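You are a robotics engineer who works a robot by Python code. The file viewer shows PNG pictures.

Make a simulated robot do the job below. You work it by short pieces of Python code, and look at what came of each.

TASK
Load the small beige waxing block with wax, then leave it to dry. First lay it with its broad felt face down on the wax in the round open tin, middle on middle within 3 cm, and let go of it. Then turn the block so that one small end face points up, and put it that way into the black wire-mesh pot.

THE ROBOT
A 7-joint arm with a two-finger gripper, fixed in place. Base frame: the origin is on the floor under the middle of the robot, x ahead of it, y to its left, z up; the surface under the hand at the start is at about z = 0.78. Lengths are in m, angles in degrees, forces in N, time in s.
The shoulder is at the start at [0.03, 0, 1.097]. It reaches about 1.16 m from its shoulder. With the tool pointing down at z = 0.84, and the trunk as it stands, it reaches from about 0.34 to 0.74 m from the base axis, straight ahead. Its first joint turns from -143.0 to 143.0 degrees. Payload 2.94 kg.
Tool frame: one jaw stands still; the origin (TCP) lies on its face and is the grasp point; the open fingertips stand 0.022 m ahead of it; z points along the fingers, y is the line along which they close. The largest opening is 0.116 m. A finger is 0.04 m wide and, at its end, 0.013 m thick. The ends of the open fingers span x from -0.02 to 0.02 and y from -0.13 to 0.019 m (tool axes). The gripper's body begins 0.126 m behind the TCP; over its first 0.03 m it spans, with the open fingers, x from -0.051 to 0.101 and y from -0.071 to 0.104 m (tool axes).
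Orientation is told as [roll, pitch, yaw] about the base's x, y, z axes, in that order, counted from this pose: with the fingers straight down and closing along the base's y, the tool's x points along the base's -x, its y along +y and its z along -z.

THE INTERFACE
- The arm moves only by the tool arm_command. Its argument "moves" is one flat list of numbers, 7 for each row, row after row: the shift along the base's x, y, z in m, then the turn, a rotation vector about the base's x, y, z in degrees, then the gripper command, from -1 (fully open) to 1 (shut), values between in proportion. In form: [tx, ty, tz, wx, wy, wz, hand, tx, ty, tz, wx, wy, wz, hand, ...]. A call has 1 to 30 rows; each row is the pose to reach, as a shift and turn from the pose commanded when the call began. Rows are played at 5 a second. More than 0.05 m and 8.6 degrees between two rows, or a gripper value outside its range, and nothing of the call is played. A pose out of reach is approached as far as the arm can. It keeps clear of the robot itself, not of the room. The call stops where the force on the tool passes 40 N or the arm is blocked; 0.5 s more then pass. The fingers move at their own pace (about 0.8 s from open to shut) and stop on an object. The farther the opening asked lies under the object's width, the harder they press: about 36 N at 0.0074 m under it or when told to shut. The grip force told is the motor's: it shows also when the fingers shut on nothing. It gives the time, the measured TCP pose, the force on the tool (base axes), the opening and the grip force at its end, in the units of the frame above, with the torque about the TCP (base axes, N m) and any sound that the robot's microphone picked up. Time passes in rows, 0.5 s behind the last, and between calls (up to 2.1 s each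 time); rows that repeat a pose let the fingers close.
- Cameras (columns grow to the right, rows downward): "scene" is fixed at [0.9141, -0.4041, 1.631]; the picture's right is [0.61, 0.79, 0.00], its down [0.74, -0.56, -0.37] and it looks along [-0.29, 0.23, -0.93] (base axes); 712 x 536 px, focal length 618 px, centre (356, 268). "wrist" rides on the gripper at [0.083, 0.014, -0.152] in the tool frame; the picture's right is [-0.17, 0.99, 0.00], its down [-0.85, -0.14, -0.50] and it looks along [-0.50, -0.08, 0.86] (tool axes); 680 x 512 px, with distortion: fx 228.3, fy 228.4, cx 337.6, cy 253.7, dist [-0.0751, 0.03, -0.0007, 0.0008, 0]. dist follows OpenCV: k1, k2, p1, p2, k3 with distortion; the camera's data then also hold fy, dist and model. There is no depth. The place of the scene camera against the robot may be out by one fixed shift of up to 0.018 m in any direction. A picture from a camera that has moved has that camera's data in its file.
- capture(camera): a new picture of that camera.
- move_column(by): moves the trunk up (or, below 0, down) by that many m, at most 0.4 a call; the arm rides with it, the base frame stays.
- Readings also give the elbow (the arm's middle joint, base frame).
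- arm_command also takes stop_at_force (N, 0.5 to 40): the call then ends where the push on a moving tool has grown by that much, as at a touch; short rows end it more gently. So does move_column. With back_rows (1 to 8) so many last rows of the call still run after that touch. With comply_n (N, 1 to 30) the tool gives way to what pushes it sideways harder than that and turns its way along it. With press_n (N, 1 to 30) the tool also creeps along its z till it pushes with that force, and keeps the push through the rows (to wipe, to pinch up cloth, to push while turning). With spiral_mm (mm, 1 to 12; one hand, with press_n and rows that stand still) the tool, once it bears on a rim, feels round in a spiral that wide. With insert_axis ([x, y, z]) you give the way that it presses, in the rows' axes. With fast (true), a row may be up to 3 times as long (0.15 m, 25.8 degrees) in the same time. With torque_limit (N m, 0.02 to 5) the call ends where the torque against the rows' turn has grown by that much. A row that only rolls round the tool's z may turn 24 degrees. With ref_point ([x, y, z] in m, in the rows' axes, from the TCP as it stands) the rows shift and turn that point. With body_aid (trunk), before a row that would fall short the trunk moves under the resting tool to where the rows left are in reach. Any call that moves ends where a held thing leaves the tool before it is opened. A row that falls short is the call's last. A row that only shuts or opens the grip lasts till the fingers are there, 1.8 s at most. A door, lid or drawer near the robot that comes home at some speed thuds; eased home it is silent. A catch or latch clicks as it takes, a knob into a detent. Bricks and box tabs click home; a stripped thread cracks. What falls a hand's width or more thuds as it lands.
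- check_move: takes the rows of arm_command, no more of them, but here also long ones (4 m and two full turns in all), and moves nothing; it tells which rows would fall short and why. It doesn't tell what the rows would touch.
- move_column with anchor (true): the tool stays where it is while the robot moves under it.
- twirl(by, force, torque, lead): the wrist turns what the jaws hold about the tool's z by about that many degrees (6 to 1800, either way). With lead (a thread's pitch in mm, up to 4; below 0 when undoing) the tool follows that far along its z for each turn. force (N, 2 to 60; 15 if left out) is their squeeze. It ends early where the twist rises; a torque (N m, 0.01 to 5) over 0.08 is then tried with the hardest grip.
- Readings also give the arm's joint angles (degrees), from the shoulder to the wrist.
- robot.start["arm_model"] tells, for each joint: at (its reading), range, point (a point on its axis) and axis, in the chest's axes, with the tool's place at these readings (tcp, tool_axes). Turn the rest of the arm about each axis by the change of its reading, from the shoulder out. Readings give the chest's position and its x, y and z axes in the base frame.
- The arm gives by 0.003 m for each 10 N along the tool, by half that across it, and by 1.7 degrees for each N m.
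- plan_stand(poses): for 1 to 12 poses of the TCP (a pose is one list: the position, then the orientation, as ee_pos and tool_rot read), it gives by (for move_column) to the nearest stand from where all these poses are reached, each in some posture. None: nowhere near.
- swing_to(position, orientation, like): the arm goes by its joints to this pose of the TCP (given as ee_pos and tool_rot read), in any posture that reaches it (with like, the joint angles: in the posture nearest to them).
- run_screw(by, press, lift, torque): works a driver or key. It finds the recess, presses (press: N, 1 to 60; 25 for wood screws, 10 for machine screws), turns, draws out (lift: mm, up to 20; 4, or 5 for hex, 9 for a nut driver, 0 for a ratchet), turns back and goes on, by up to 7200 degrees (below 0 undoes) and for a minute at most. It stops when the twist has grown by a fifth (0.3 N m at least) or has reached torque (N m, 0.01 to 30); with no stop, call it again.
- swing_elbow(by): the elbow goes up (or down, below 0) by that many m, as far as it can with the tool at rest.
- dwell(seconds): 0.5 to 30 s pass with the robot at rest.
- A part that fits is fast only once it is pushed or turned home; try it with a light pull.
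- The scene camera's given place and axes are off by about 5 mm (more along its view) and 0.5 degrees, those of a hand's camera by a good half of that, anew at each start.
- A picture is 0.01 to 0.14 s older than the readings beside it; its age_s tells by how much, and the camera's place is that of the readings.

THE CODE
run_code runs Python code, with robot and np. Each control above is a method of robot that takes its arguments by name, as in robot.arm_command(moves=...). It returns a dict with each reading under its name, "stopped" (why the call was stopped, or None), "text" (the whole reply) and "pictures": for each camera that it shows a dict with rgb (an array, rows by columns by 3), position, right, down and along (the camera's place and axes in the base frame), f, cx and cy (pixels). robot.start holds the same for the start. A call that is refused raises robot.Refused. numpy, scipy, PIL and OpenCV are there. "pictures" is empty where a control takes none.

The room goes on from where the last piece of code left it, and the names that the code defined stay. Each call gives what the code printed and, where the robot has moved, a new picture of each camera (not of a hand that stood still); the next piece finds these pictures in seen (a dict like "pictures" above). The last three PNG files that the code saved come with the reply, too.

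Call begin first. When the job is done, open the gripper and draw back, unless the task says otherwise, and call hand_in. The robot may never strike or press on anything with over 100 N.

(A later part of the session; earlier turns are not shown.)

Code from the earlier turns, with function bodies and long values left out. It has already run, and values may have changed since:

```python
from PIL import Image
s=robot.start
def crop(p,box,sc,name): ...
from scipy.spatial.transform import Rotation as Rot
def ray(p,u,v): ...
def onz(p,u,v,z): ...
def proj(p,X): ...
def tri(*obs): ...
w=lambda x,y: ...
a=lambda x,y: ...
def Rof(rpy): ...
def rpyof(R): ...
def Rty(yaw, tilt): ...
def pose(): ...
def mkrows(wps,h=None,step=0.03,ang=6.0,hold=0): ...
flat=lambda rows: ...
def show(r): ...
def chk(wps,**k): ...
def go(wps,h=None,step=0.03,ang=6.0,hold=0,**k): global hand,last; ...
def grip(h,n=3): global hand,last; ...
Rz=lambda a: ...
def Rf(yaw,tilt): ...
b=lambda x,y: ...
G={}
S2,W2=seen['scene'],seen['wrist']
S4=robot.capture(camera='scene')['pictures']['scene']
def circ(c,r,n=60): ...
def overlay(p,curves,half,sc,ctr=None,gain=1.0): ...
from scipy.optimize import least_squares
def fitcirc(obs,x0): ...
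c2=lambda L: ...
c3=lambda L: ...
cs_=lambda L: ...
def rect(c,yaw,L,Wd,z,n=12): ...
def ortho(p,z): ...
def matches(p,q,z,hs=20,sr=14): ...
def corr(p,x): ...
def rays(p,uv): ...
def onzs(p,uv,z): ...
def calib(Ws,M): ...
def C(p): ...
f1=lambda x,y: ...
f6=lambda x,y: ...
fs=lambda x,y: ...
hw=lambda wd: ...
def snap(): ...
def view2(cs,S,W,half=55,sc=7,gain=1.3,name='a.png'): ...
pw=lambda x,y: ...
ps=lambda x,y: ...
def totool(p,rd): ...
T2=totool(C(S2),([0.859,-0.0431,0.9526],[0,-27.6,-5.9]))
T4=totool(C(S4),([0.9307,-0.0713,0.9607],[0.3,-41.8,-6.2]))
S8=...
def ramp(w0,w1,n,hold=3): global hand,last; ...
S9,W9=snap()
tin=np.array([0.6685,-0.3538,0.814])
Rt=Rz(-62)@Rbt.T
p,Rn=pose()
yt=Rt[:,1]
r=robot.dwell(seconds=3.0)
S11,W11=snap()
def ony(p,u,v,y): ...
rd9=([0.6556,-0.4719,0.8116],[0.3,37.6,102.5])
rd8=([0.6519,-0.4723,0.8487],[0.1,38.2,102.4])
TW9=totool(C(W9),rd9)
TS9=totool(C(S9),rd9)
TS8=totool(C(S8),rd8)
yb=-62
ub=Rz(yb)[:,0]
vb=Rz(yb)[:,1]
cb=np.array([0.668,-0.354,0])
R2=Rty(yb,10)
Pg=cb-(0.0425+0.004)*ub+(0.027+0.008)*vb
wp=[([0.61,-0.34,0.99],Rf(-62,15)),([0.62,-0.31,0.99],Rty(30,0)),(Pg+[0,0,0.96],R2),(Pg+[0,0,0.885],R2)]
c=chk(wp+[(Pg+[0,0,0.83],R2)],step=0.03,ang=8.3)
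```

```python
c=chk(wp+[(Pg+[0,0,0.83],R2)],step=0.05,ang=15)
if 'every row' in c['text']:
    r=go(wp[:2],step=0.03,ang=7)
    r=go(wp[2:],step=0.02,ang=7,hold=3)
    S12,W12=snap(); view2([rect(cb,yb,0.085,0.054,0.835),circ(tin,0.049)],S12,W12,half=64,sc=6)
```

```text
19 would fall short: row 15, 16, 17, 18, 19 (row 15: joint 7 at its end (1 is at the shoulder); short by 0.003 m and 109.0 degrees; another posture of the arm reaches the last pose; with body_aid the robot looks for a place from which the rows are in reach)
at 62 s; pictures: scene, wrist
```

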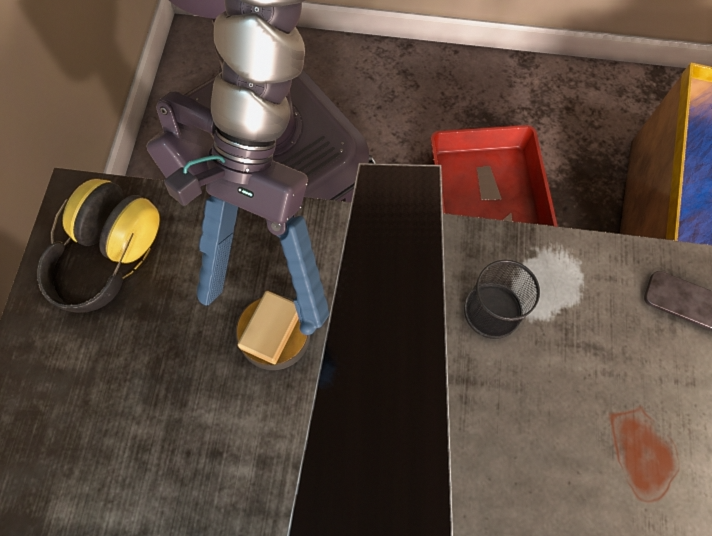

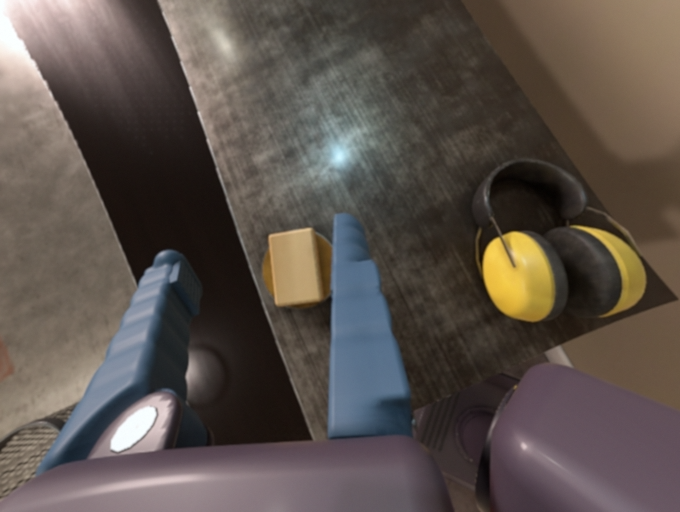

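```python
def cgo(wp,**k):
    c=chk(wp,step=0.04,ang=8)
    if 'every row' not in c['text']: raise RuntimeError('not in reach')
    return go(wp,**k)
r=cgo(wp[:2],step=0.03,ang=7,hold=1)
chk(wp[2:]+[(Pg+[0,0,0.83],R2)])
r=cgo(wp[2:],step=0.02,ang=7,hold=3)
S12,W12=snap(); view2([rect(cb,yb,0.085,0.054,0.835),circ(tin,0.049)],S12,W12,half=64,sc=6)
```

```text
15 every row is in reach
{'stopped': None, 'ee_pos': [0.6181, -0.3107, 0.9902], 'tool_rot': [0.3, 0.1, 29.8], 'ft_force': [0.7, -0.2, 0.8], 'ft_torque': [0.01, -0.01, 0.0], 'gripper_width': 0.1154, 'gripper_force': 0.0, 'joint angles': [-4.7, 23.6, 21.9, 4.5, -13.1, 28.9, -66.6]}
   ["joints allow a turn about the tool's z of: [240.0, -110.0]"]
21 every row is in reach
14 every row is in reach
{'stopped': None, 'ee_pos': [0.6778, -0.2955, 0.8854], 'tool_rot': [0.1, -9.9, -61.8], 'ft_force': [-0.4, -0.6, -0.6], 'ft_torque': [0.02, 0.01, 0.0], 'gripper_width': 0.1154, 'gripper_force': 0.1, 'joint angles': [-19.3, 31.0, 27.6, 0.0, -1.7, 26.4, 26.2]}
   ['mean force: [0.47, 0.07, -0.37]', "joints allow a turn about the tool's z of: [140.0, -220.0]"]
[(207, 264), (246, 184)]
at 71 s; pictures: scene, wrist, a.png
```

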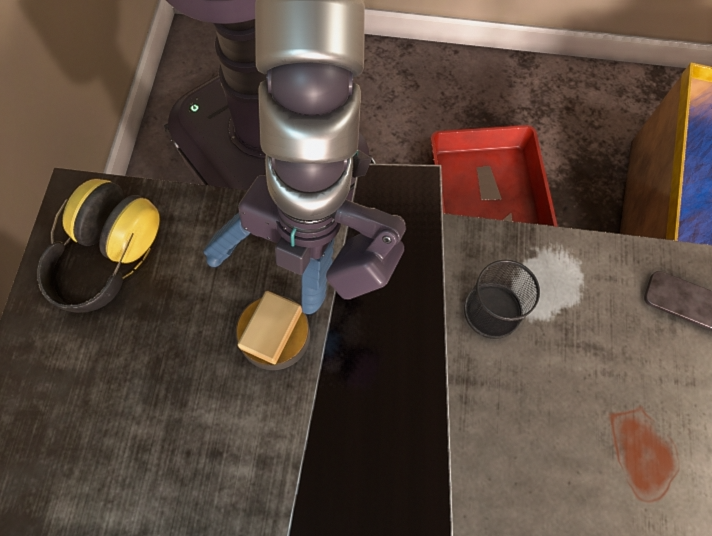

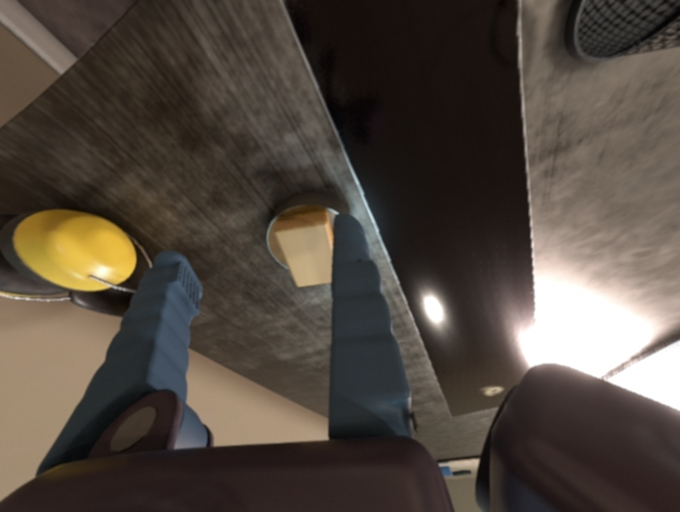

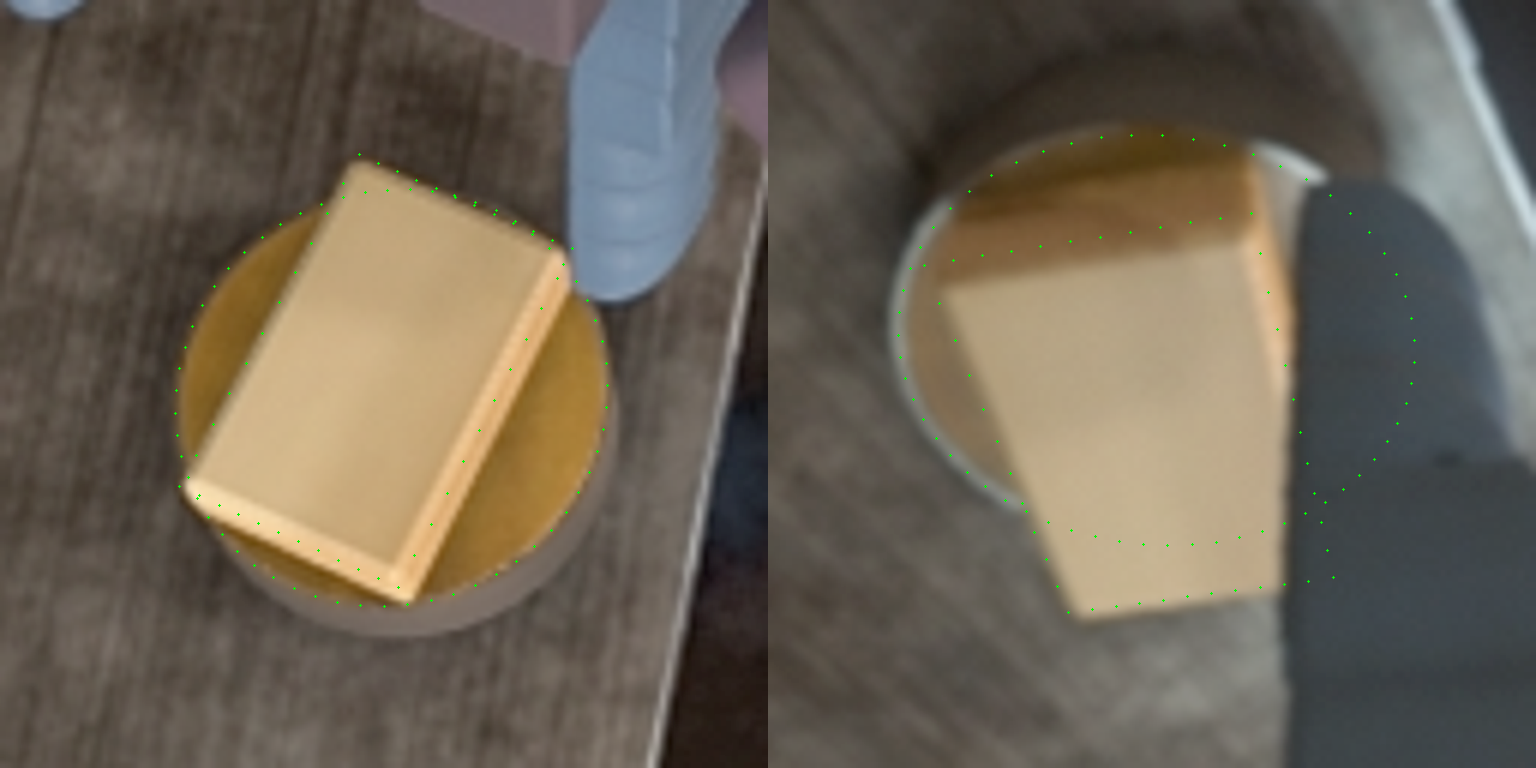

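```python
r=cgo([(Pg+[-0.02,0.01,0.93],R2)],step=0.015,hold=1)
r=robot.move_column(by=-0.11,anchor=True); last=r; print(r['text'])
```

```text
2 every row is in reach
{'stopped': None, 'ee_pos': [0.6575, -0.2874, 0.9298], 'tool_rot': [-0.1, -9.6, -62.0], 'ft_force': [0.0, 0.5, -0.4], 'ft_torque': [0.01, 0.01, -0.02], 'gripper_width': 0.1154, 'gripper_force': 0.0, 'joint angles': [-26.3, 30.3, 32.1, 0.5, -3.1, 26.2, 24.7]}
   ["joints allow a turn about the tool's z of: [140.0, -210.0]"]
time_s: 74.3
ee_pos: [0.6569, -0.2877, 0.9306]
tool_rot: [-0.3, -9.7, -62.3]
ft_force: [-0.1, 0.6, 0.6]
ft_torque: [0.01, 0.03, -0.01]
gripper_width: 0.1154
gripper_force: 0.1
joint angles: [-26.4, 30.4, 32.1, 0.4, -3.2, 26.3, 24.9]
elbow: [0.4579, -0.102, 1.2846]
out of reach, approached as far as the arm can: row 1
trunk travel left (down, up): [-0.295, 0.195]
chest position: [0.0029, -0.0002, 1.2001]
chest axes: [[1.0, 0.0, -0.0023], [0.0, 1.0, 0.0006], [0.0023, -0.0006, 1.0]]
at 74 s; pictures: scene, wrist
```

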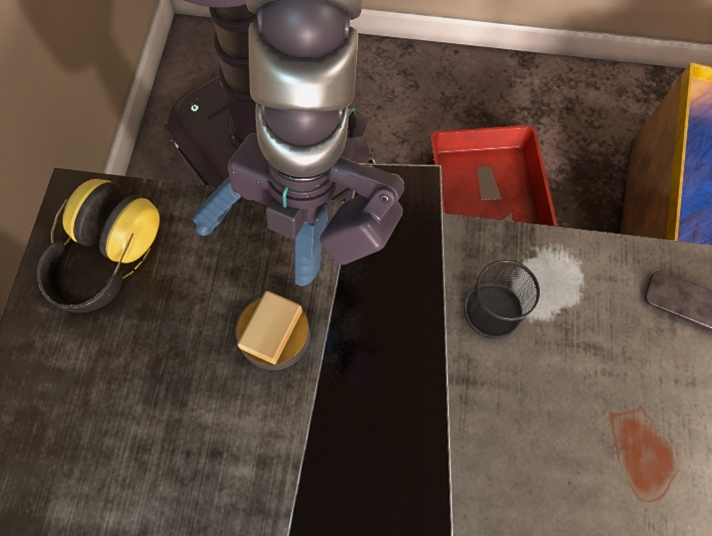

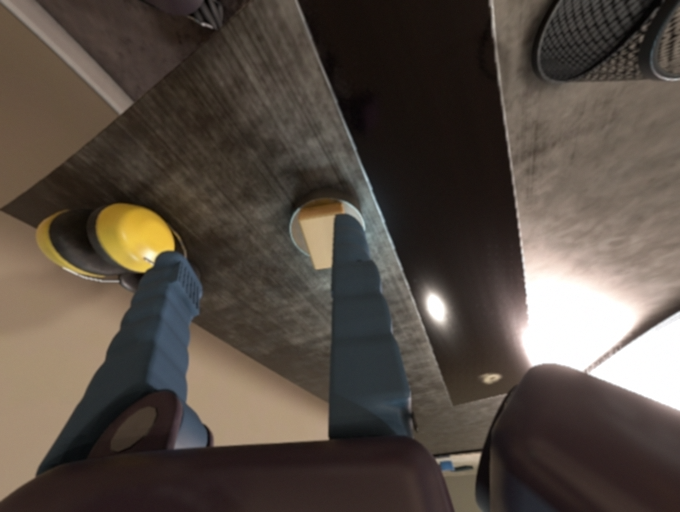

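```python
am=s['arm_model']; at=np.array(am['at']); rng=np.array(am['range'])
def fk(q,ch):
    Rm=np.eye(3);t=np.zeros(3);pts=[]
    for i in range(7):
        p=np.array(am['point'][i]);pts.append(Rm@p+t+ch)
        Ri=Rot.from_rotvec(np.array(am['axis'][i])*np.radians(q[i]-at[i])).as_matrix()
        t=t+Rm@(p-Ri@p);Rm=Rm@Ri
    return Rm@np.array(am['tcp'])+t+ch,Rm@np.array(am['tool_axes']).T,np.array(pts)
ch=np.array(last['chest position'])
P_,R_,_=fk(last['joint angles'],ch);print(P_,rpyof(R_))
def ik(P,R,ch,q0,wq=np.array([0,0,1,0,.1,0,0])*2e-5):
    def res(q):
        p,r,_=fk(q,ch); return np.r_[p-P,0.2*Rot.from_matrix(r@R.T).as_rotvec(),wq*q]
    f=least_squares(res,np.clip(q0,rng[:,0]+1,rng[:,1]-1),bounds=(rng[:,0],rng[:,1])); return f.x.round(1),round(np.linalg.norm(f.fun[:6]),4)
for dz in (0,-0.05,-0.1):
  for z in (0.95,0.83):
    print(dz,z,ik(Pg+[0,0,z],R2,ch+[0,0,dz],[24,20,0,12,0,25,30]))
pot=np.array([0.828,-0.0866,0.880])
for dz in (0,-0.1,-0.2):
  for hd in (20,35):
    for z in (1.0,0.904):
      print(dz,hd,z,ik(np.array([0.828,-0.11,z]),Rf(hd,80),ch+[0,0,dz],[15,20,0,20,60,-15,90]))
```

```text
[ 0.6021 -0.2586  0.882 ] [ -0.0824 -10.0241 -62.2329]
0 0.95 (array([21. , 26.1, -0. ,  4.5, -6.7, 25.4, 42.2]), np.float64(0.0))
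0 0.83 (array([20.3, 32.9,  0.5, -1.7, -6.3, 26.1, 41.3]), np.float64(0.0118))
-0.05 0.95 (array([21.1, 23.9, -0. ,  5.9, -6.7, 25.7, 42.1]), np.float64(0.0))
-0.05 0.83 (array([20.4, 31.4,  0.5, -1.7, -6.4, 28.3, 40.8]), np.float64(0.0013))
-0.1 0.95 (array([21.1, 22.1, -0. ,  6.5, -6.6, 26.8, 41.7]), np.float64(0.0))
-0.1 0.83 (array([21. , 27.2, -0. ,  3.6, -6.7, 25.6, 42.1]), np.float64(0.0))
0 20 1.0 (array([ 59.1,  32.3, -31.3,   3.5,  -3.7,  -1.7, 172. ]), np.float64(0.0545))
0 20 0.904 (array([ 44.7,  35.2, -21.8,   4.1, -11.9,  -4.6, 172. ]), np.float64(0.0644))
0 35 1.0 (array([ 57.9,  31.3, -31.8,   5. ,  -7.3,  -3.2, 172. ]), np.float64(0.1007))
0 35 0.904 (array([ 43.7,  33.9, -21.9,   6.3, -18.2,  -6.7, 172. ]), np.float64(0.1063))
-0.1 20 1.0 (array([ -1.6,  22.5,   9.2,  18.2, -23.7, -13.4, 172. ]), np.float64(0.082))
-0.1 20 0.904 (array([ 59.6,  32.2, -31.7,   3.4,  -3.3,  -1.5, 172. ]), np.float64(0.0542))
-0.1 35 1.0 (array([30. , 27.4,  0.6, 12.3, 98.2, 21.8, 49.1]), np.float64(0.0))
-0.1 35 0.904 (array([ 58.5,  31.2, -32.2,   4.9,  -6.7,  -3. , 172. ]), np.float64(0.1005))
-0.2 20 1.0 (array([ 24.4,  20.5,   1.3,  23.1, 126.3,  20.7,  20.2]), np.float64(0.0))
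-0.2 20 0.904 (array([ -2.9,  22.2,  10.5,  18.3, -25.2, -13.2, 172. ]), np.float64(0.0817))
-0.2 35 1.0 (array([29.6, 22.8,  1. , 15.3, 96.8, 21.7, 51. ]), np.float64(0.0))
-0.2 35 0.904 (array([29.9, 27.2,  0.6, 12.5, 98.3, 21.8, 48.9]), np.float64(0.0))
at 74 s; pictures: none, as the robot has not moved
```

```python
Ph=np.array([0.62,-0.28,1.06])
r=cgo([(Ph,R2)],step=0.025,hold=1)
r=robot.swing_to(position=Ph.tolist(),orientation=rpyof(R2).tolist(),like=[21,17,0,12,-7,24,42]); last=r; show(r)
r=robot.move_column(by=-0.09); last=r; print(r['text'])
```

```text
4 every row is in reach
{'stopped': None, 'ee_pos': [0.6198, -0.2794, 1.0607], 'tool_rot': [-0.1, -10.2, -62.1], 'ft_force': [-1.6, 0.2, -0.1], 'ft_torque': [0.02, -0.03, -0.01], 'gripper_width': 0.1154, 'gripper_force': 0.1, 'joint angles': [-21.2, 17.0, 29.9, 8.5, -39.8, 24.0, 38.2]}
   ["joints allow a turn about the tool's z of: [140.0, -210.0]"]
{'stopped': None, 'ee_pos': [0.6208, -0.2814, 1.0607], 'tool_rot': [0.3, -10.0, -61.7], 'ft_force': [-0.8, -0.5, -0.8], 'ft_torque': [-0.03, 0.0, 0.04], 'gripper_width': 0.1154, 'gripper_force': 0.0, 'joint angles': [1.4, 17.2, 16.7, 14.4, -29.3, 19.9, 45.1]}
time_s: 80.5
ee_pos: [0.6196, -0.2809, 0.9701]
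tool_rot: [-0.1, -9.9, -62.0]
ft_force: [0.0, 0.1, -0.3]
ft_torque: [-0.02, -0.01, 0.02]
gripper_width: 0.1154
gripper_force: 0.1
joint angles: [1.6, 17.3, 16.4, 14.4, -28.9, 20.0, 45.6]
elbow: [0.4091, -0.162, 1.3877]
trunk travel left (down, up): [-0.226, 0.264]
chest position: [0.0018, -0.0011, 1.1318]
chest axes: [[1.0, -0.0001, -0.0021], [0.0001, 1.0, 0.0009], [0.0021, -0.0009, 1.0]]
at 81 s; pictures: scene, wrist
```

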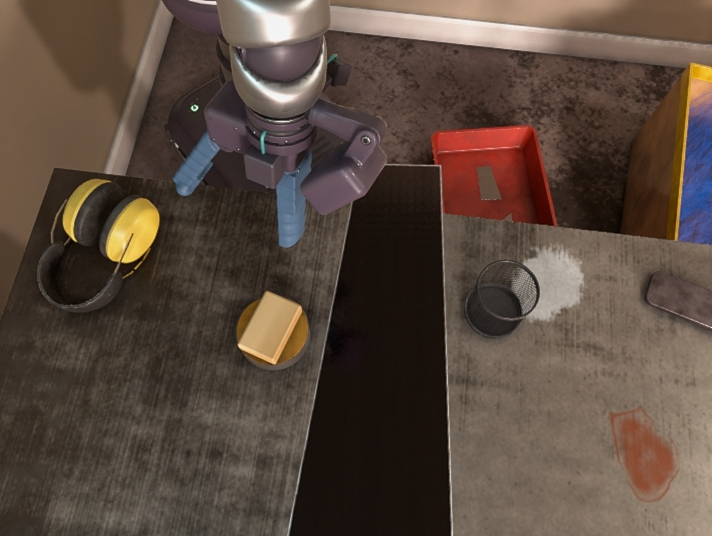

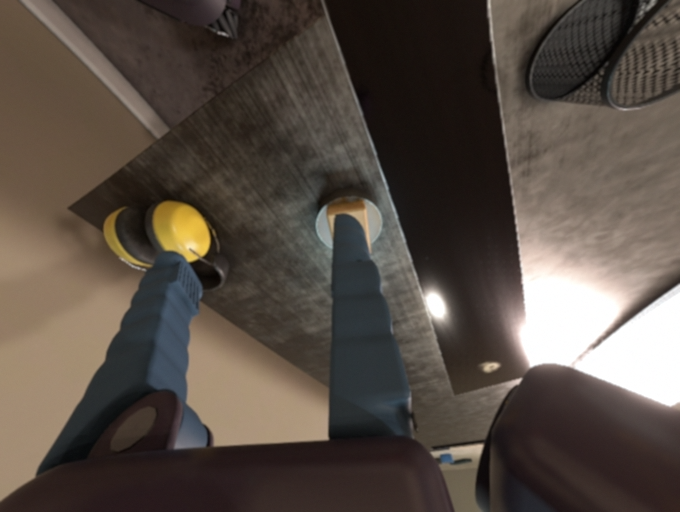

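```python
bt=R2.T@(cb+[0,0,0.825]-(cb-0.0465*ub+0.027*vb+[0,0,0.833]))
for hd in (10,20,30,40):
    Rp=Rf(hd,80); Pp=np.array([pot[0],pot[1],0.857])-Rp@bt
    print(hd,Pp)
    chk([(Pg+[0,0,0.83],R2),([0.63,-0.28,1.0],R2),([0.65,-0.25,1.02],Rf(hd+15,10)),([0.76,-0.17,1.03],Rf(hd+5,55)),(Pp+[0,0,0.11],Rp),(Pp,Rp)],step=0.06,ang=14)
```

```text
10 [ 0.8248 -0.1146  0.9035]
21 every row is in reach
20 [ 0.8297 -0.1147  0.9035]
21 every row is in reach
30 [ 0.8346 -0.114   0.9035]
20 every row is in reach
40 [ 0.8392 -0.1124  0.9035]
19 every row is in reach
at 81 s; pictures: scene, wrist
```

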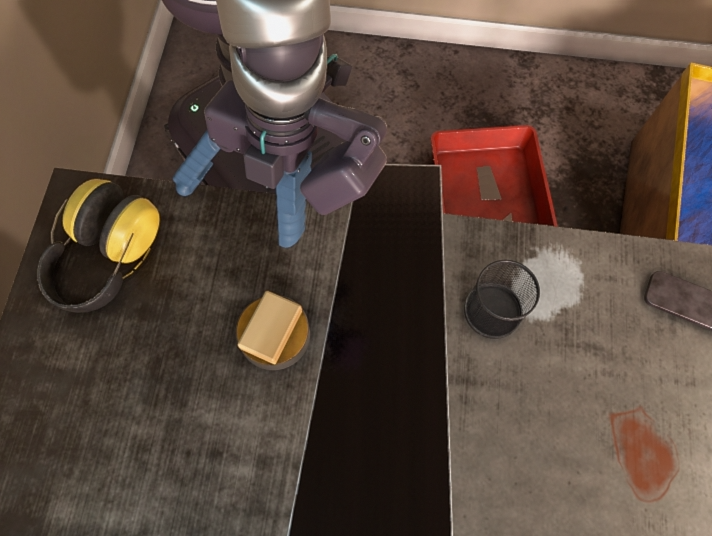

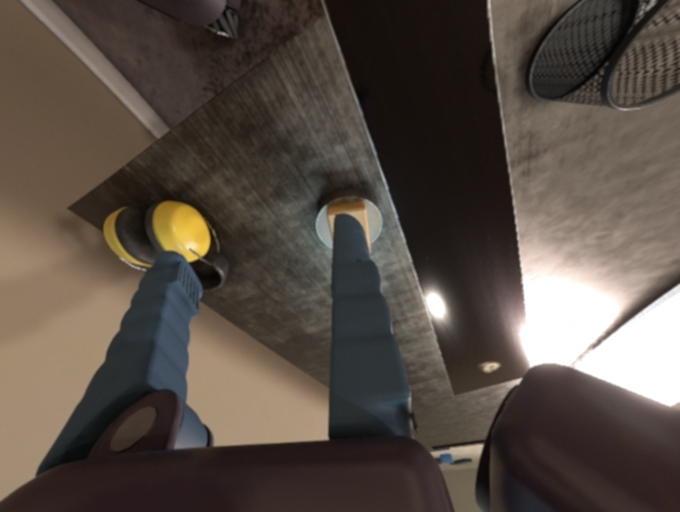

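```python
r=cgo([(Pg+[0,0,0.91],R2),(Pg+[0,0,0.865],R2)],h=hw(0.078),step=0.015,hold=3)
S13,W13=snap(); view2([rect(cb,yb,0.085,0.054,0.835),circ(tin,0.049)],S13,W13,half=64,sc=6)
```

```text
5 every row is in reach
{'stopped': None, 'ee_pos': [0.6772, -0.2949, 0.8634], 'tool_rot': [-0.1, -9.8, -62.0], 'ft_force': [0.1, 0.3, 0.1], 'ft_torque': [-0.03, 0.0, 0.0], 'gripper_width': 0.0783, 'gripper_force': 0.2, 'joint angles': [-0.3, 25.2, 15.6, 8.1, -14.3, 20.8, 37.2]}
   ['mean force: [0.03, -0.11, -0.3]', "joints allow a turn about the tool's z of: [140.0, -220.0]"]
[(207, 264), (245, 197)]
at 83 s; pictures: scene, wrist, a.png
```

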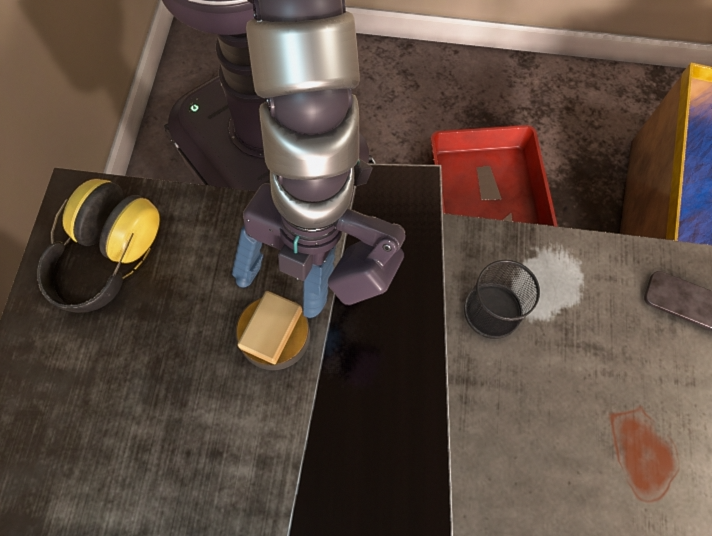

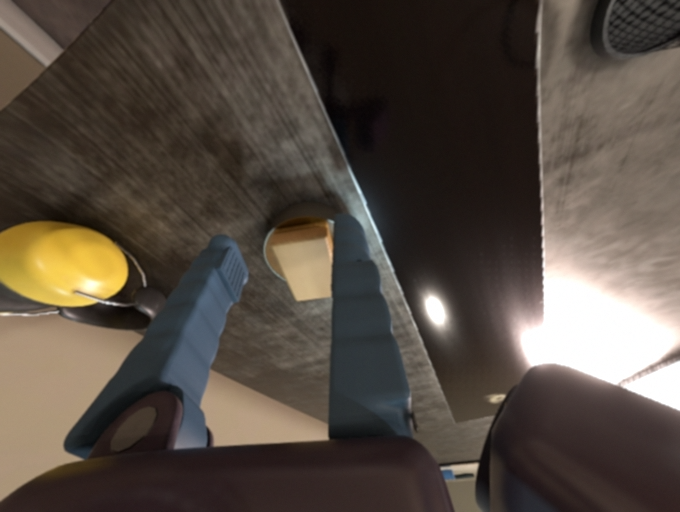

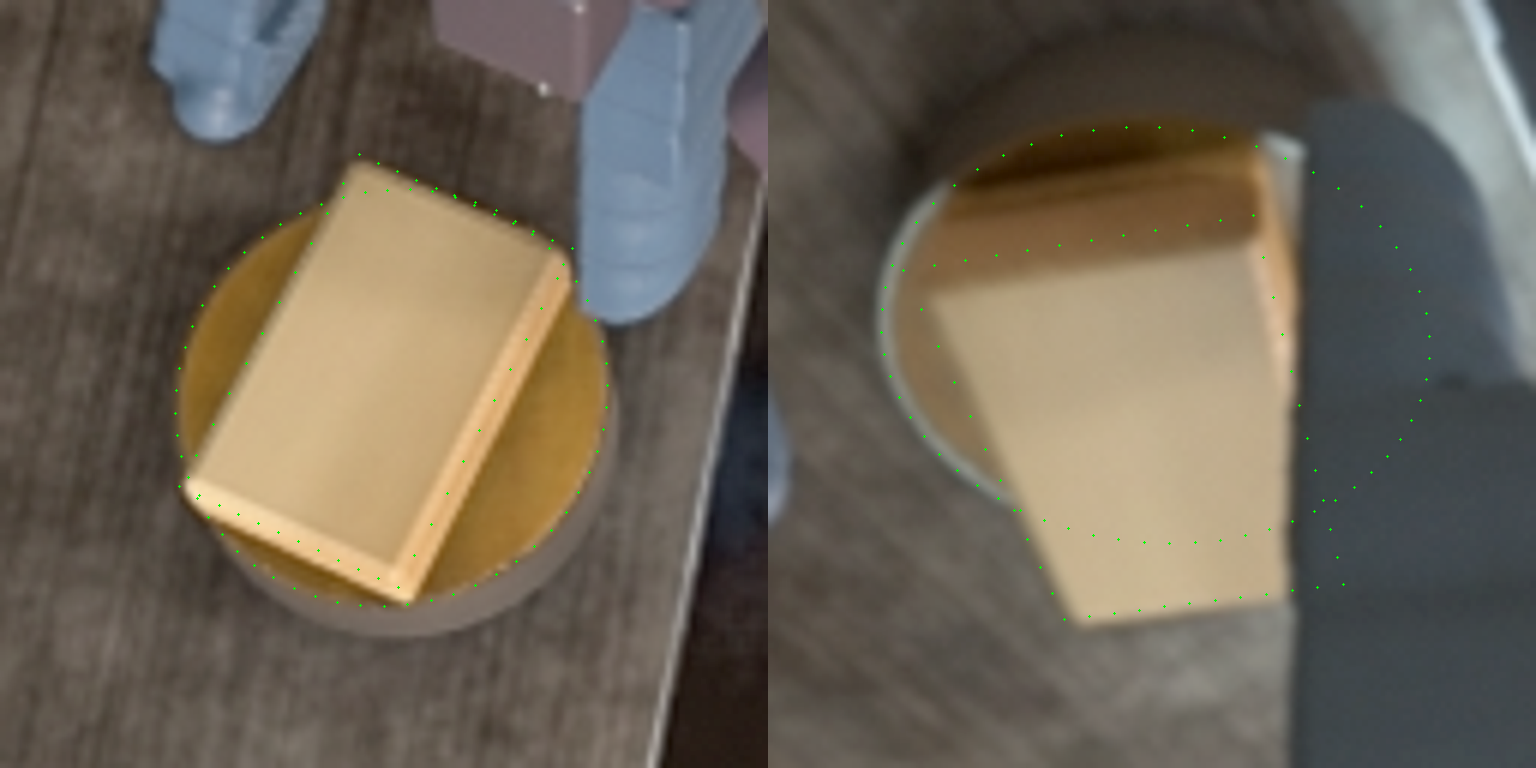

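```python
Pe=cb-0.0455*ub
r=go([(Pe+0.034*vb+[0,0,0.8345],R2)],step=0.004,hold=2,stop_at_force=3)
if not r['stopped']:
    r=go([(Pe+0.028*vb+[0,0,0.8345],R2)],step=0.002,hold=3,stop_at_force=3)
p,Rn=pose();print((p-cb)@ub,(p-cb)@vb)
S14,W14=snap(); view2([rect(cb,yb,0.085,0.054,0.835),circ(tin,0.049)],S14,W14,half=80,sc=5)
```

```text
{'stopped': None, 'ee_pos': [0.6773, -0.2977, 0.8356], 'tool_rot': [0.1, -10.2, -62.1], 'ft_force': [-1.1, -1.2, 0.0], 'ft_torque': [0.02, 0.01, -0.01], 'gripper_width': 0.0783, 'gripper_force': 0.1, 'joint angles': [0.1, 26.1, 15.5, 8.2, -13.0, 19.6, 36.9]}
   ['mean force: [0.29, -0.19, -0.15]', "joints allow a turn about the tool's z of: [140.0, -220.0]"]
{'stopped': None, 'ee_pos': [0.6702, -0.3026, 0.8351], 'tool_rot': [0.1, -10.2, -62.1], 'ft_force': [-0.1, -0.1, -0.2], 'ft_torque': [-0.02, 0.01, 0.0], 'gripper_width': 0.0783, 'gripper_force': 0.0, 'joint angles': [0.2, 25.8, 15.9, 8.7, -13.7, 19.2, 36.8]}
   ['mean force: [-0.06, -0.17, 0.37]', "joints allow a turn about the tool's z of: [140.0, -220.0]"]
-0.04435066883481989 0.026073323031484415
[(191, 248), (236, 201)]
at 87 s; pictures: scene, wrist, a.png
```

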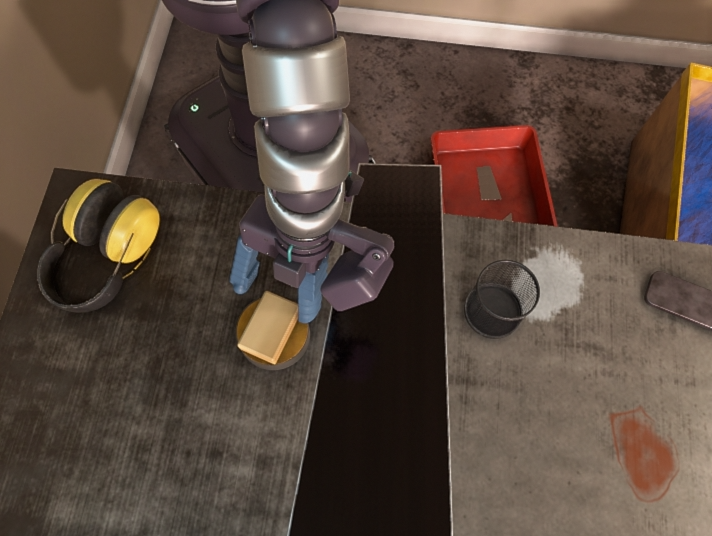

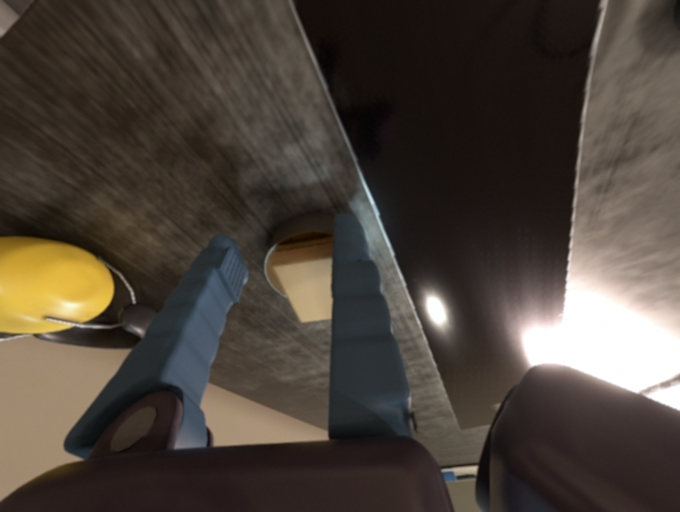

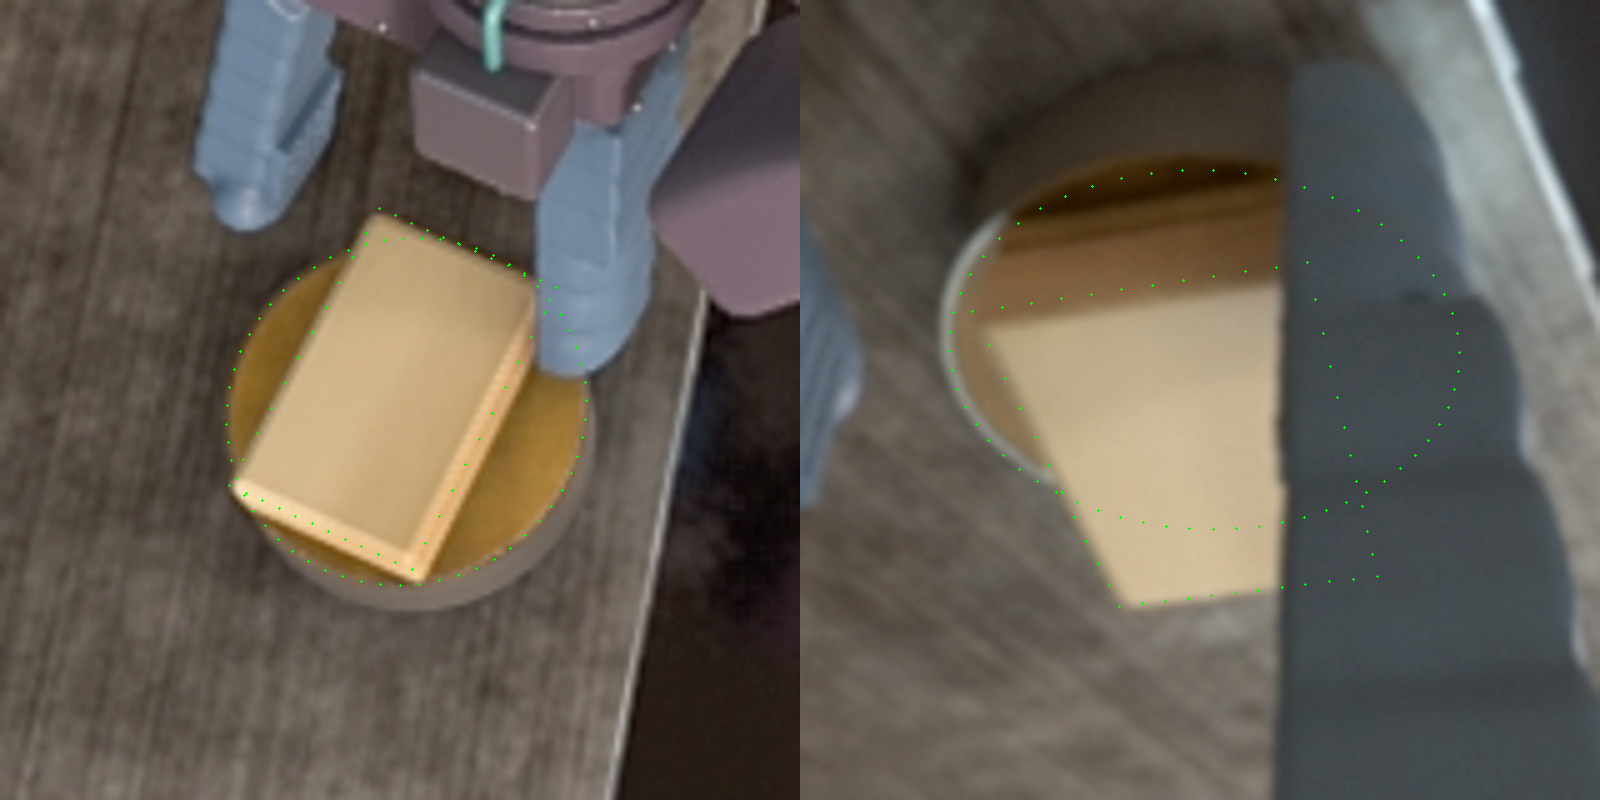

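```python
ramp(0.078,0.044,9,hold=3)
S15,W15=snap(); pg,Rg=pose(); rd15=dict(last)
if last['gripper_width']>0.05:
    r=go([(pg+[0,0,0.012],Rg)],step=0.003,hold=5)
S16,W16=snap()
cs=[rect(cb,yb,0.085,0.054,0.835)]
o=[overlay(C(W15),cs,60,6,ctr=(312,285),gain=1.3)[0],overlay(C(W16),[c+[0,0,0.012] for c in cs],60,6,ctr=(312,285),gain=1.3)[0],overlay(C(S15),cs,60,6,ctr=(272,320))[0],overlay(C(S16),[c+[0,0,0.012] for c in cs],60,6,ctr=(272,320))[0]]
Image.fromarray(np.vstack([np.hstack(o[:2]),np.hstack(o[2:])])).save('a.png')
```

```text
{'stopped': None, 'ee_pos': [0.6702, -0.303, 0.8353], 'tool_rot': [0.1, -10.1, -62.1], 'ft_force': [0.2, 0.3, -0.5], 'ft_torque': [0.03, 0.02, 0.01], 'gripper_width': 0.0535, 'gripper_force': 33.2, 'joint angles': [0.3, 25.9, 15.8, 8.7, -13.5, 19.2, 36.7]}
   ['mean force: [-0.07, 0.01, 0.02]', "joints allow a turn about the tool's z of: [140.0, -220.0]"]
{'stopped': None, 'ee_pos': [0.6705, -0.3007, 0.8483], 'tool_rot': [0.2, -10.1, -62.1], 'ft_force': [0.3, 0.2, -1.1], 'ft_torque': [-0.02, 0.01, -0.03], 'gripper_width': 0.0535, 'gripper_force': 33.2, 'joint angles': [0.3, 25.3, 15.8, 8.8, -14.3, 19.5, 36.9]}
   ['mean force: [0.04, -0.02, -0.94]', "joints allow a turn about the tool's z of: [140.0, -220.0]"]
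at 92 s; pictures: scene, wrist, a.png
```

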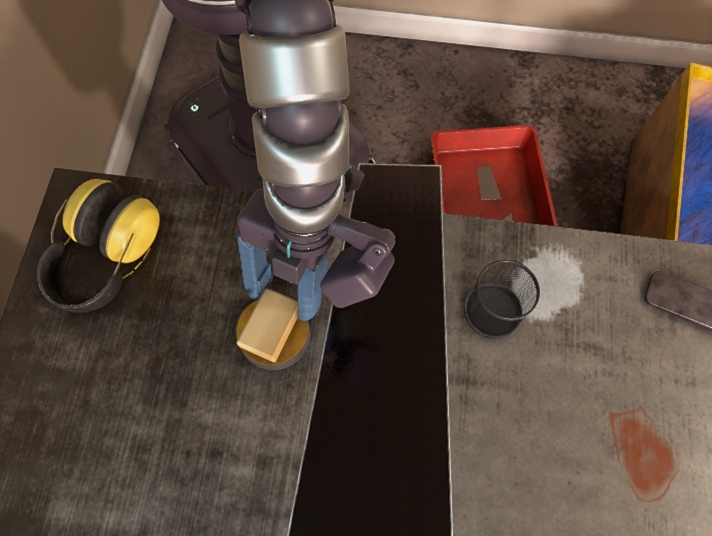

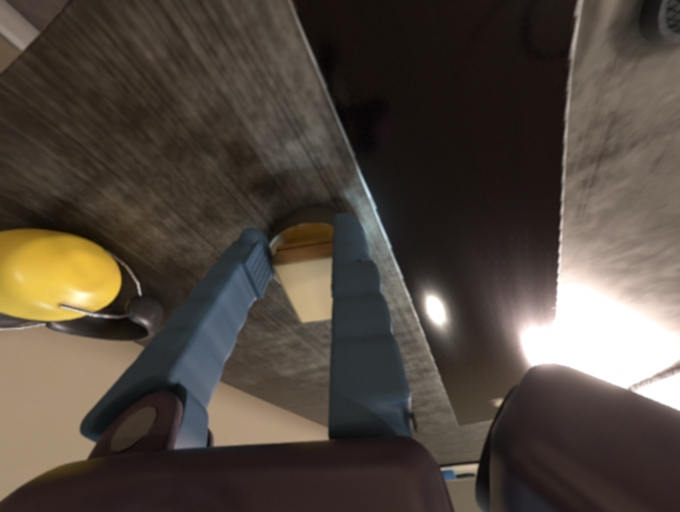

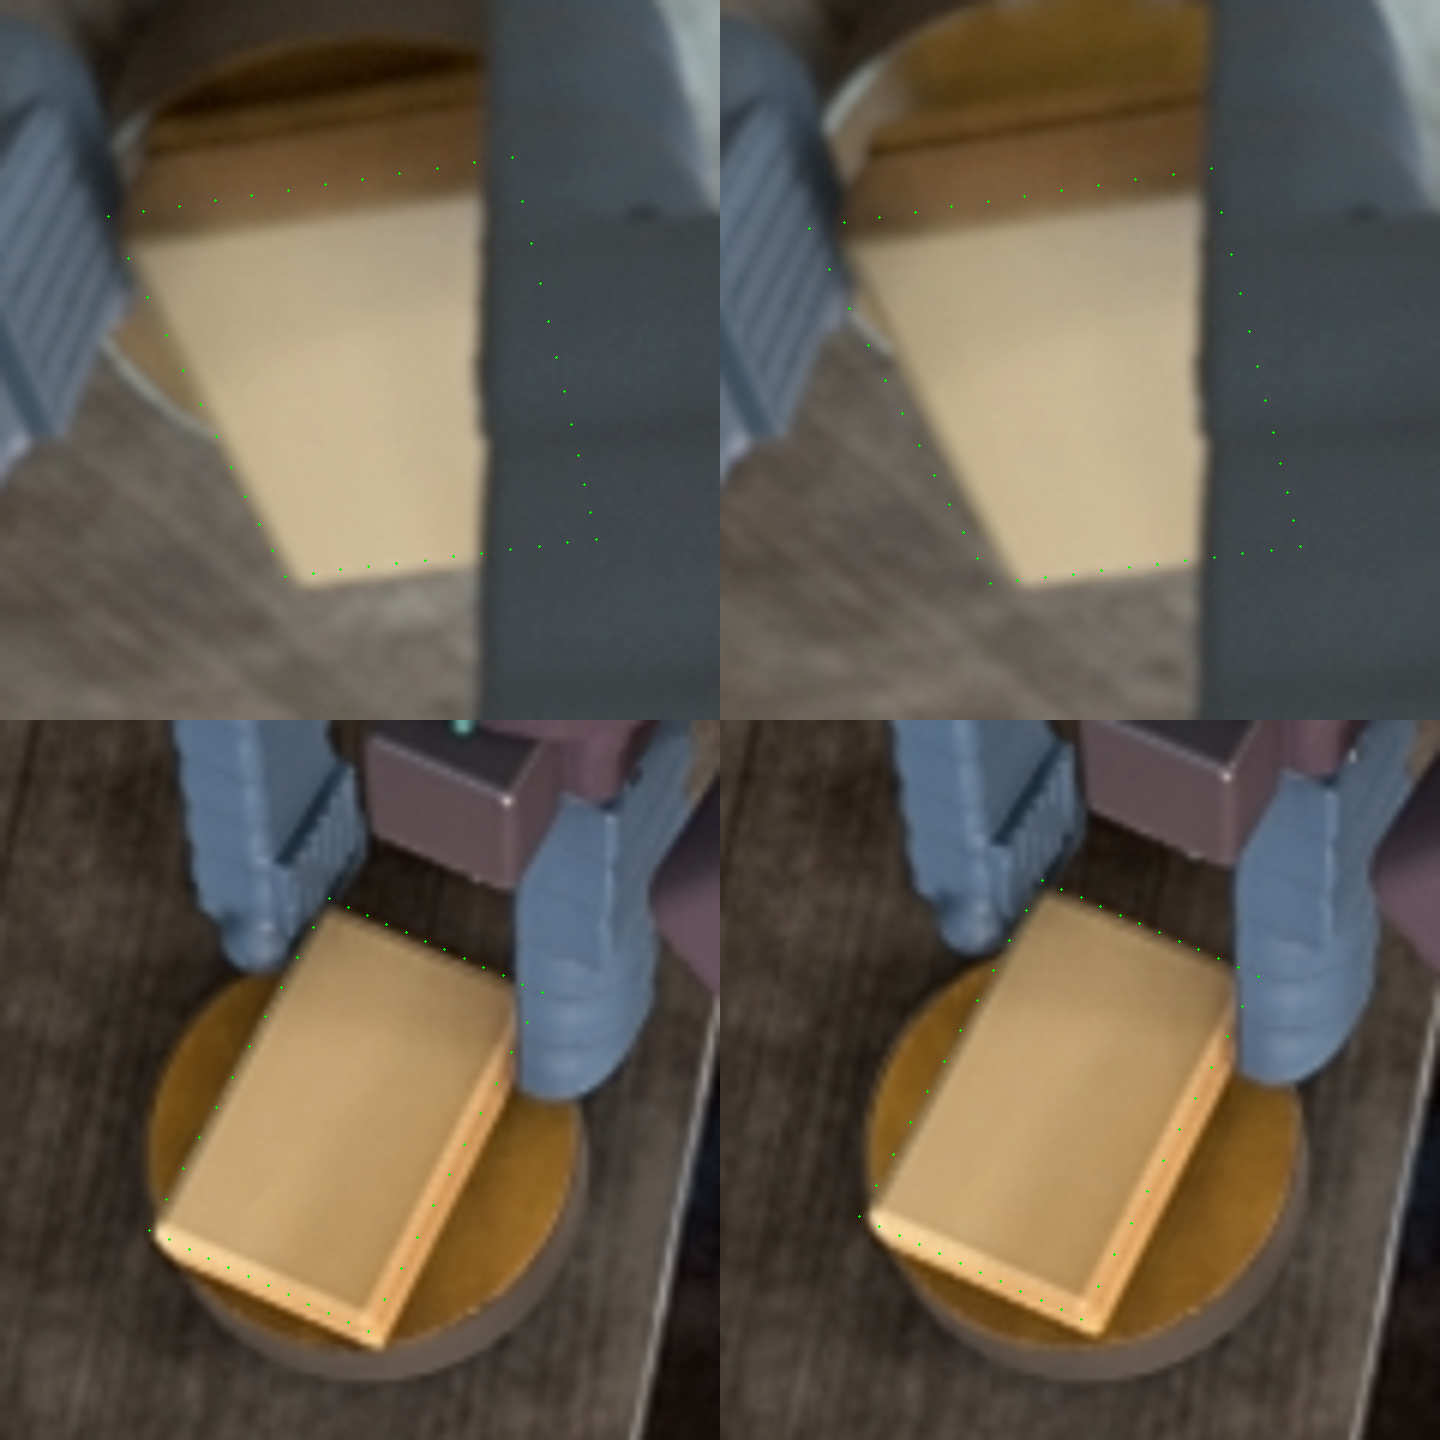

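```python
bt=Rg.T@(cb+0.0012*ub+[0,0,0.825]-pg); bt[1]=-0.0272; print(bt)
Rbt=Rg.T@Rz(yb); print(Rbt)
hd=20
r=cgo([(pg+[0,0,0.06],Rg),([0.63,-0.28,1.0],R2)],step=0.015,hold=1)
r=cgo([([0.65,-0.25,1.02],Rf(hd+15,10))],step=0.015,ang=4,hold=1)
if last['gripper_width']>0.05:
    r=cgo([([0.74,-0.19,1.03],Rf(hd+5,55)),([0.78,-0.15,1.02],Rf(hd,80))],step=0.015,ang=3.5,hold=3)
print(last['text'])
```

```text
[-0.0427 -0.0272  0.018 ]
[[-0.9845  0.0017 -0.1754]
 [ 0.0014  1.      0.0017]
 [ 0.1754  0.0014 -0.9845]]
5 every row is in reach
{'stopped': None, 'ee_pos': [0.6295, -0.2809, 0.9986], 'tool_rot': [-0.3, -9.9, -61.9], 'ft_force': [0.5, 0.3, -0.6], 'ft_torque': [0.06, 0.02, -0.04], 'gripper_width': 0.0535, 'gripper_force': 32.7, 'joint angles': [2.5, 17.4, 14.7, 12.9, -25.6, 22.0, 43.5]}
   ["joints allow a turn about the tool's z of: [150.0, -210.0]"]
11 every row is in reach
{'stopped': None, 'ee_pos': [0.653, -0.2502, 1.0206], 'tool_rot': [0.2, 9.9, -144.6], 'ft_force': [0.2, -0.4, -0.5], 'ft_torque': [-0.01, 0.01, 0.03], 'gripper_width': 0.0535, 'gripper_force': 33.5, 'joint angles': [-16.7, 20.9, 27.7, 3.0, -12.7, 30.2, 107.8]}
   ["joints allow a turn about the tool's z of: [60.0, -280.0]"]
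10 every row is in reach
{'stopped': None, 'ee_pos': [0.7771, -0.1502, 1.0189], 'tool_rot': [-2.8, 79.7, -162.8], 'ft_force': [0.0, 0.4, -0.9], 'ft_torque': [0.01, 0.0, 0.03], 'gripper_width': 0.0535, 'gripper_force': 33.1, 'joint angles': [-6.4, 19.8, 36.8, 18.6, 76.3, 17.5, 29.3]}
   ['mean force: [0.04, -0.09, -0.46]', "joints allow a turn about the tool's z of: [150.0, -200.0]"]
time_s: 105.1
ee_pos: [0.7771, -0.1502, 1.0189]
tool_rot: [-2.8, 79.7, -162.8]
ft_force: [0.0, 0.4, -0.9]
mean force: [0.04, -0.09, -0.46]
ft_torque: [0.01, 0.0, 0.03]
gripper_width: 0.0535
gripper_force: 33.1
joint angles: [-6.4, 19.8, 36.8, 18.6, 76.3, 17.5, 29.3]
elbow: [0.3431, -0.2241, 1.2416]
joints allow a turn about the tool's z of: [150.0, -200.0]
trunk travel left (down, up): [-0.226, 0.264]
chest position: [0.0021, -0.0015, 1.1326]
chest axes: [[1.0, 0.0, -0.002], [0.0, 1.0, 0.001], [0.002, -0.001, 1.0]]
at 105 s; pictures: scene, wrist
```

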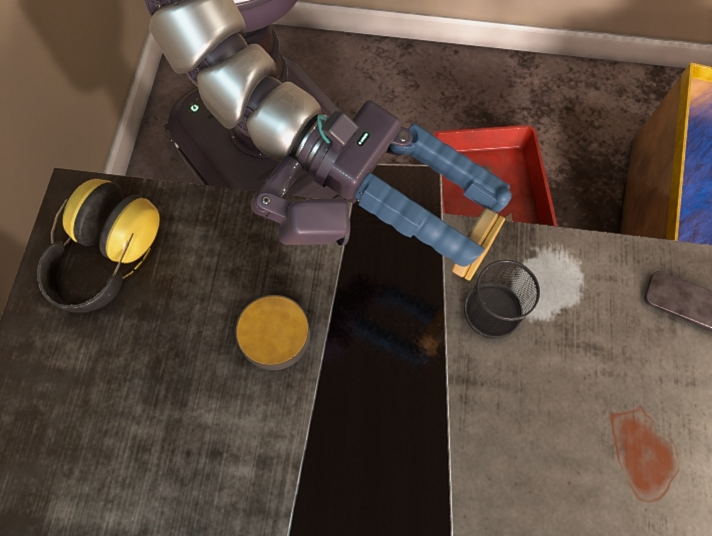

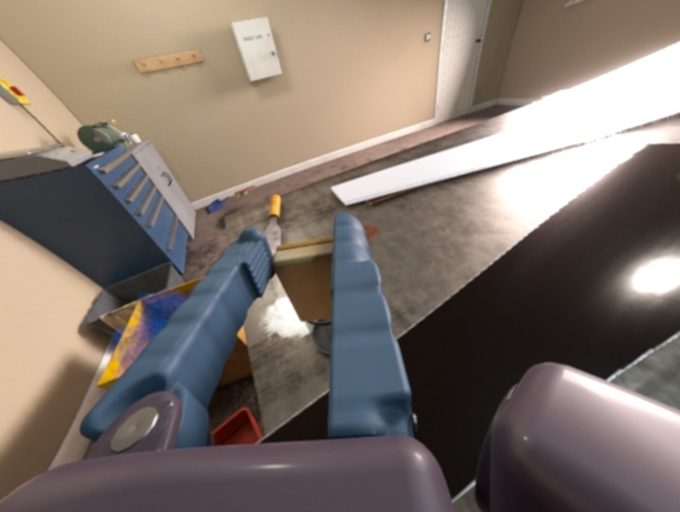

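```python
def Rup(hd):
    # block x (near->far) points down, block z (wood face normal) toward the hand
    h=Rz(hd)[:,0]; X=np.array([0,0,-1.]);Z=-h; return np.stack([X,np.cross(Z,X),Z],1)@Rbt.T
hd=15; Rp=Rup(hd); print(rpyof(Rp))
def at_pot(zc,d=(0,0)): return np.array([pot[0]+d[0],pot[1]+d[1],zc])-Rp@bt
chk([(at_pot(0.95),Rp),(at_pot(0.85),Rp)])
r=cgo([(at_pot(0.965),Rp),(at_pot(0.9475),Rp)],step=0.01,ang=2,hold=4)
def box(c,Rm,dims=(0.085,0.0545,0.026),n=8):
    out=[];h=np.array(dims)/2
    for ax in range(3):
        o=[i for i in range(3) if i!=ax]
        for i in(-1,1):
            for j in(-1,1):
                L=np.zeros((n,3));L[:,ax]=np.linspace(-h[ax],h[ax],n);L[:,o[0]]=i*h[o[0]];L[:,o[1]]=j*h[o[1]];out.append(L)
    return np.vstack(out)@Rm.T+c
def held():
    p,Rn=pose(); c=p+Rn@bt; Rm=Rn@Rbt; print('block centre',c,'axis',Rm[:,0]); return box(c,Rm)
S17,W17=snap(); view2([held(),circ(pot,0.039),circ([pot[0],pot[1],0.7946],0.039)],S17,W17,half=80,sc=6)
```

```text
[  -0.4702   79.8995 -165.5614]
7 every row is in reach
3 every row is in reach
{'stopped': None, 'ee_pos': [0.8253, -0.1154, 0.9929], 'tool_rot': [0.9, 80.1, -164.2], 'ft_force': [-0.7, -0.1, -0.2], 'ft_torque': [0.0, 0.0, 0.01], 'gripper_width': 0.0535, 'gripper_force': 33.1, 'joint angles': [-7.3, 22.0, 29.8, 19.7, 103.8, 17.7, 16.7]}
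   ['mean force: [-0.09, -0.17, -0.99]', "joints allow a turn about the tool's z of: [160.0, -190.0]"]
block centre [ 0.8284 -0.0866  0.9476] axis [ 0.0045 -0.0031 -1.    ]
[(429, 206), (247, 234)]
at 108 s; pictures: scene, wrist, a.png
```

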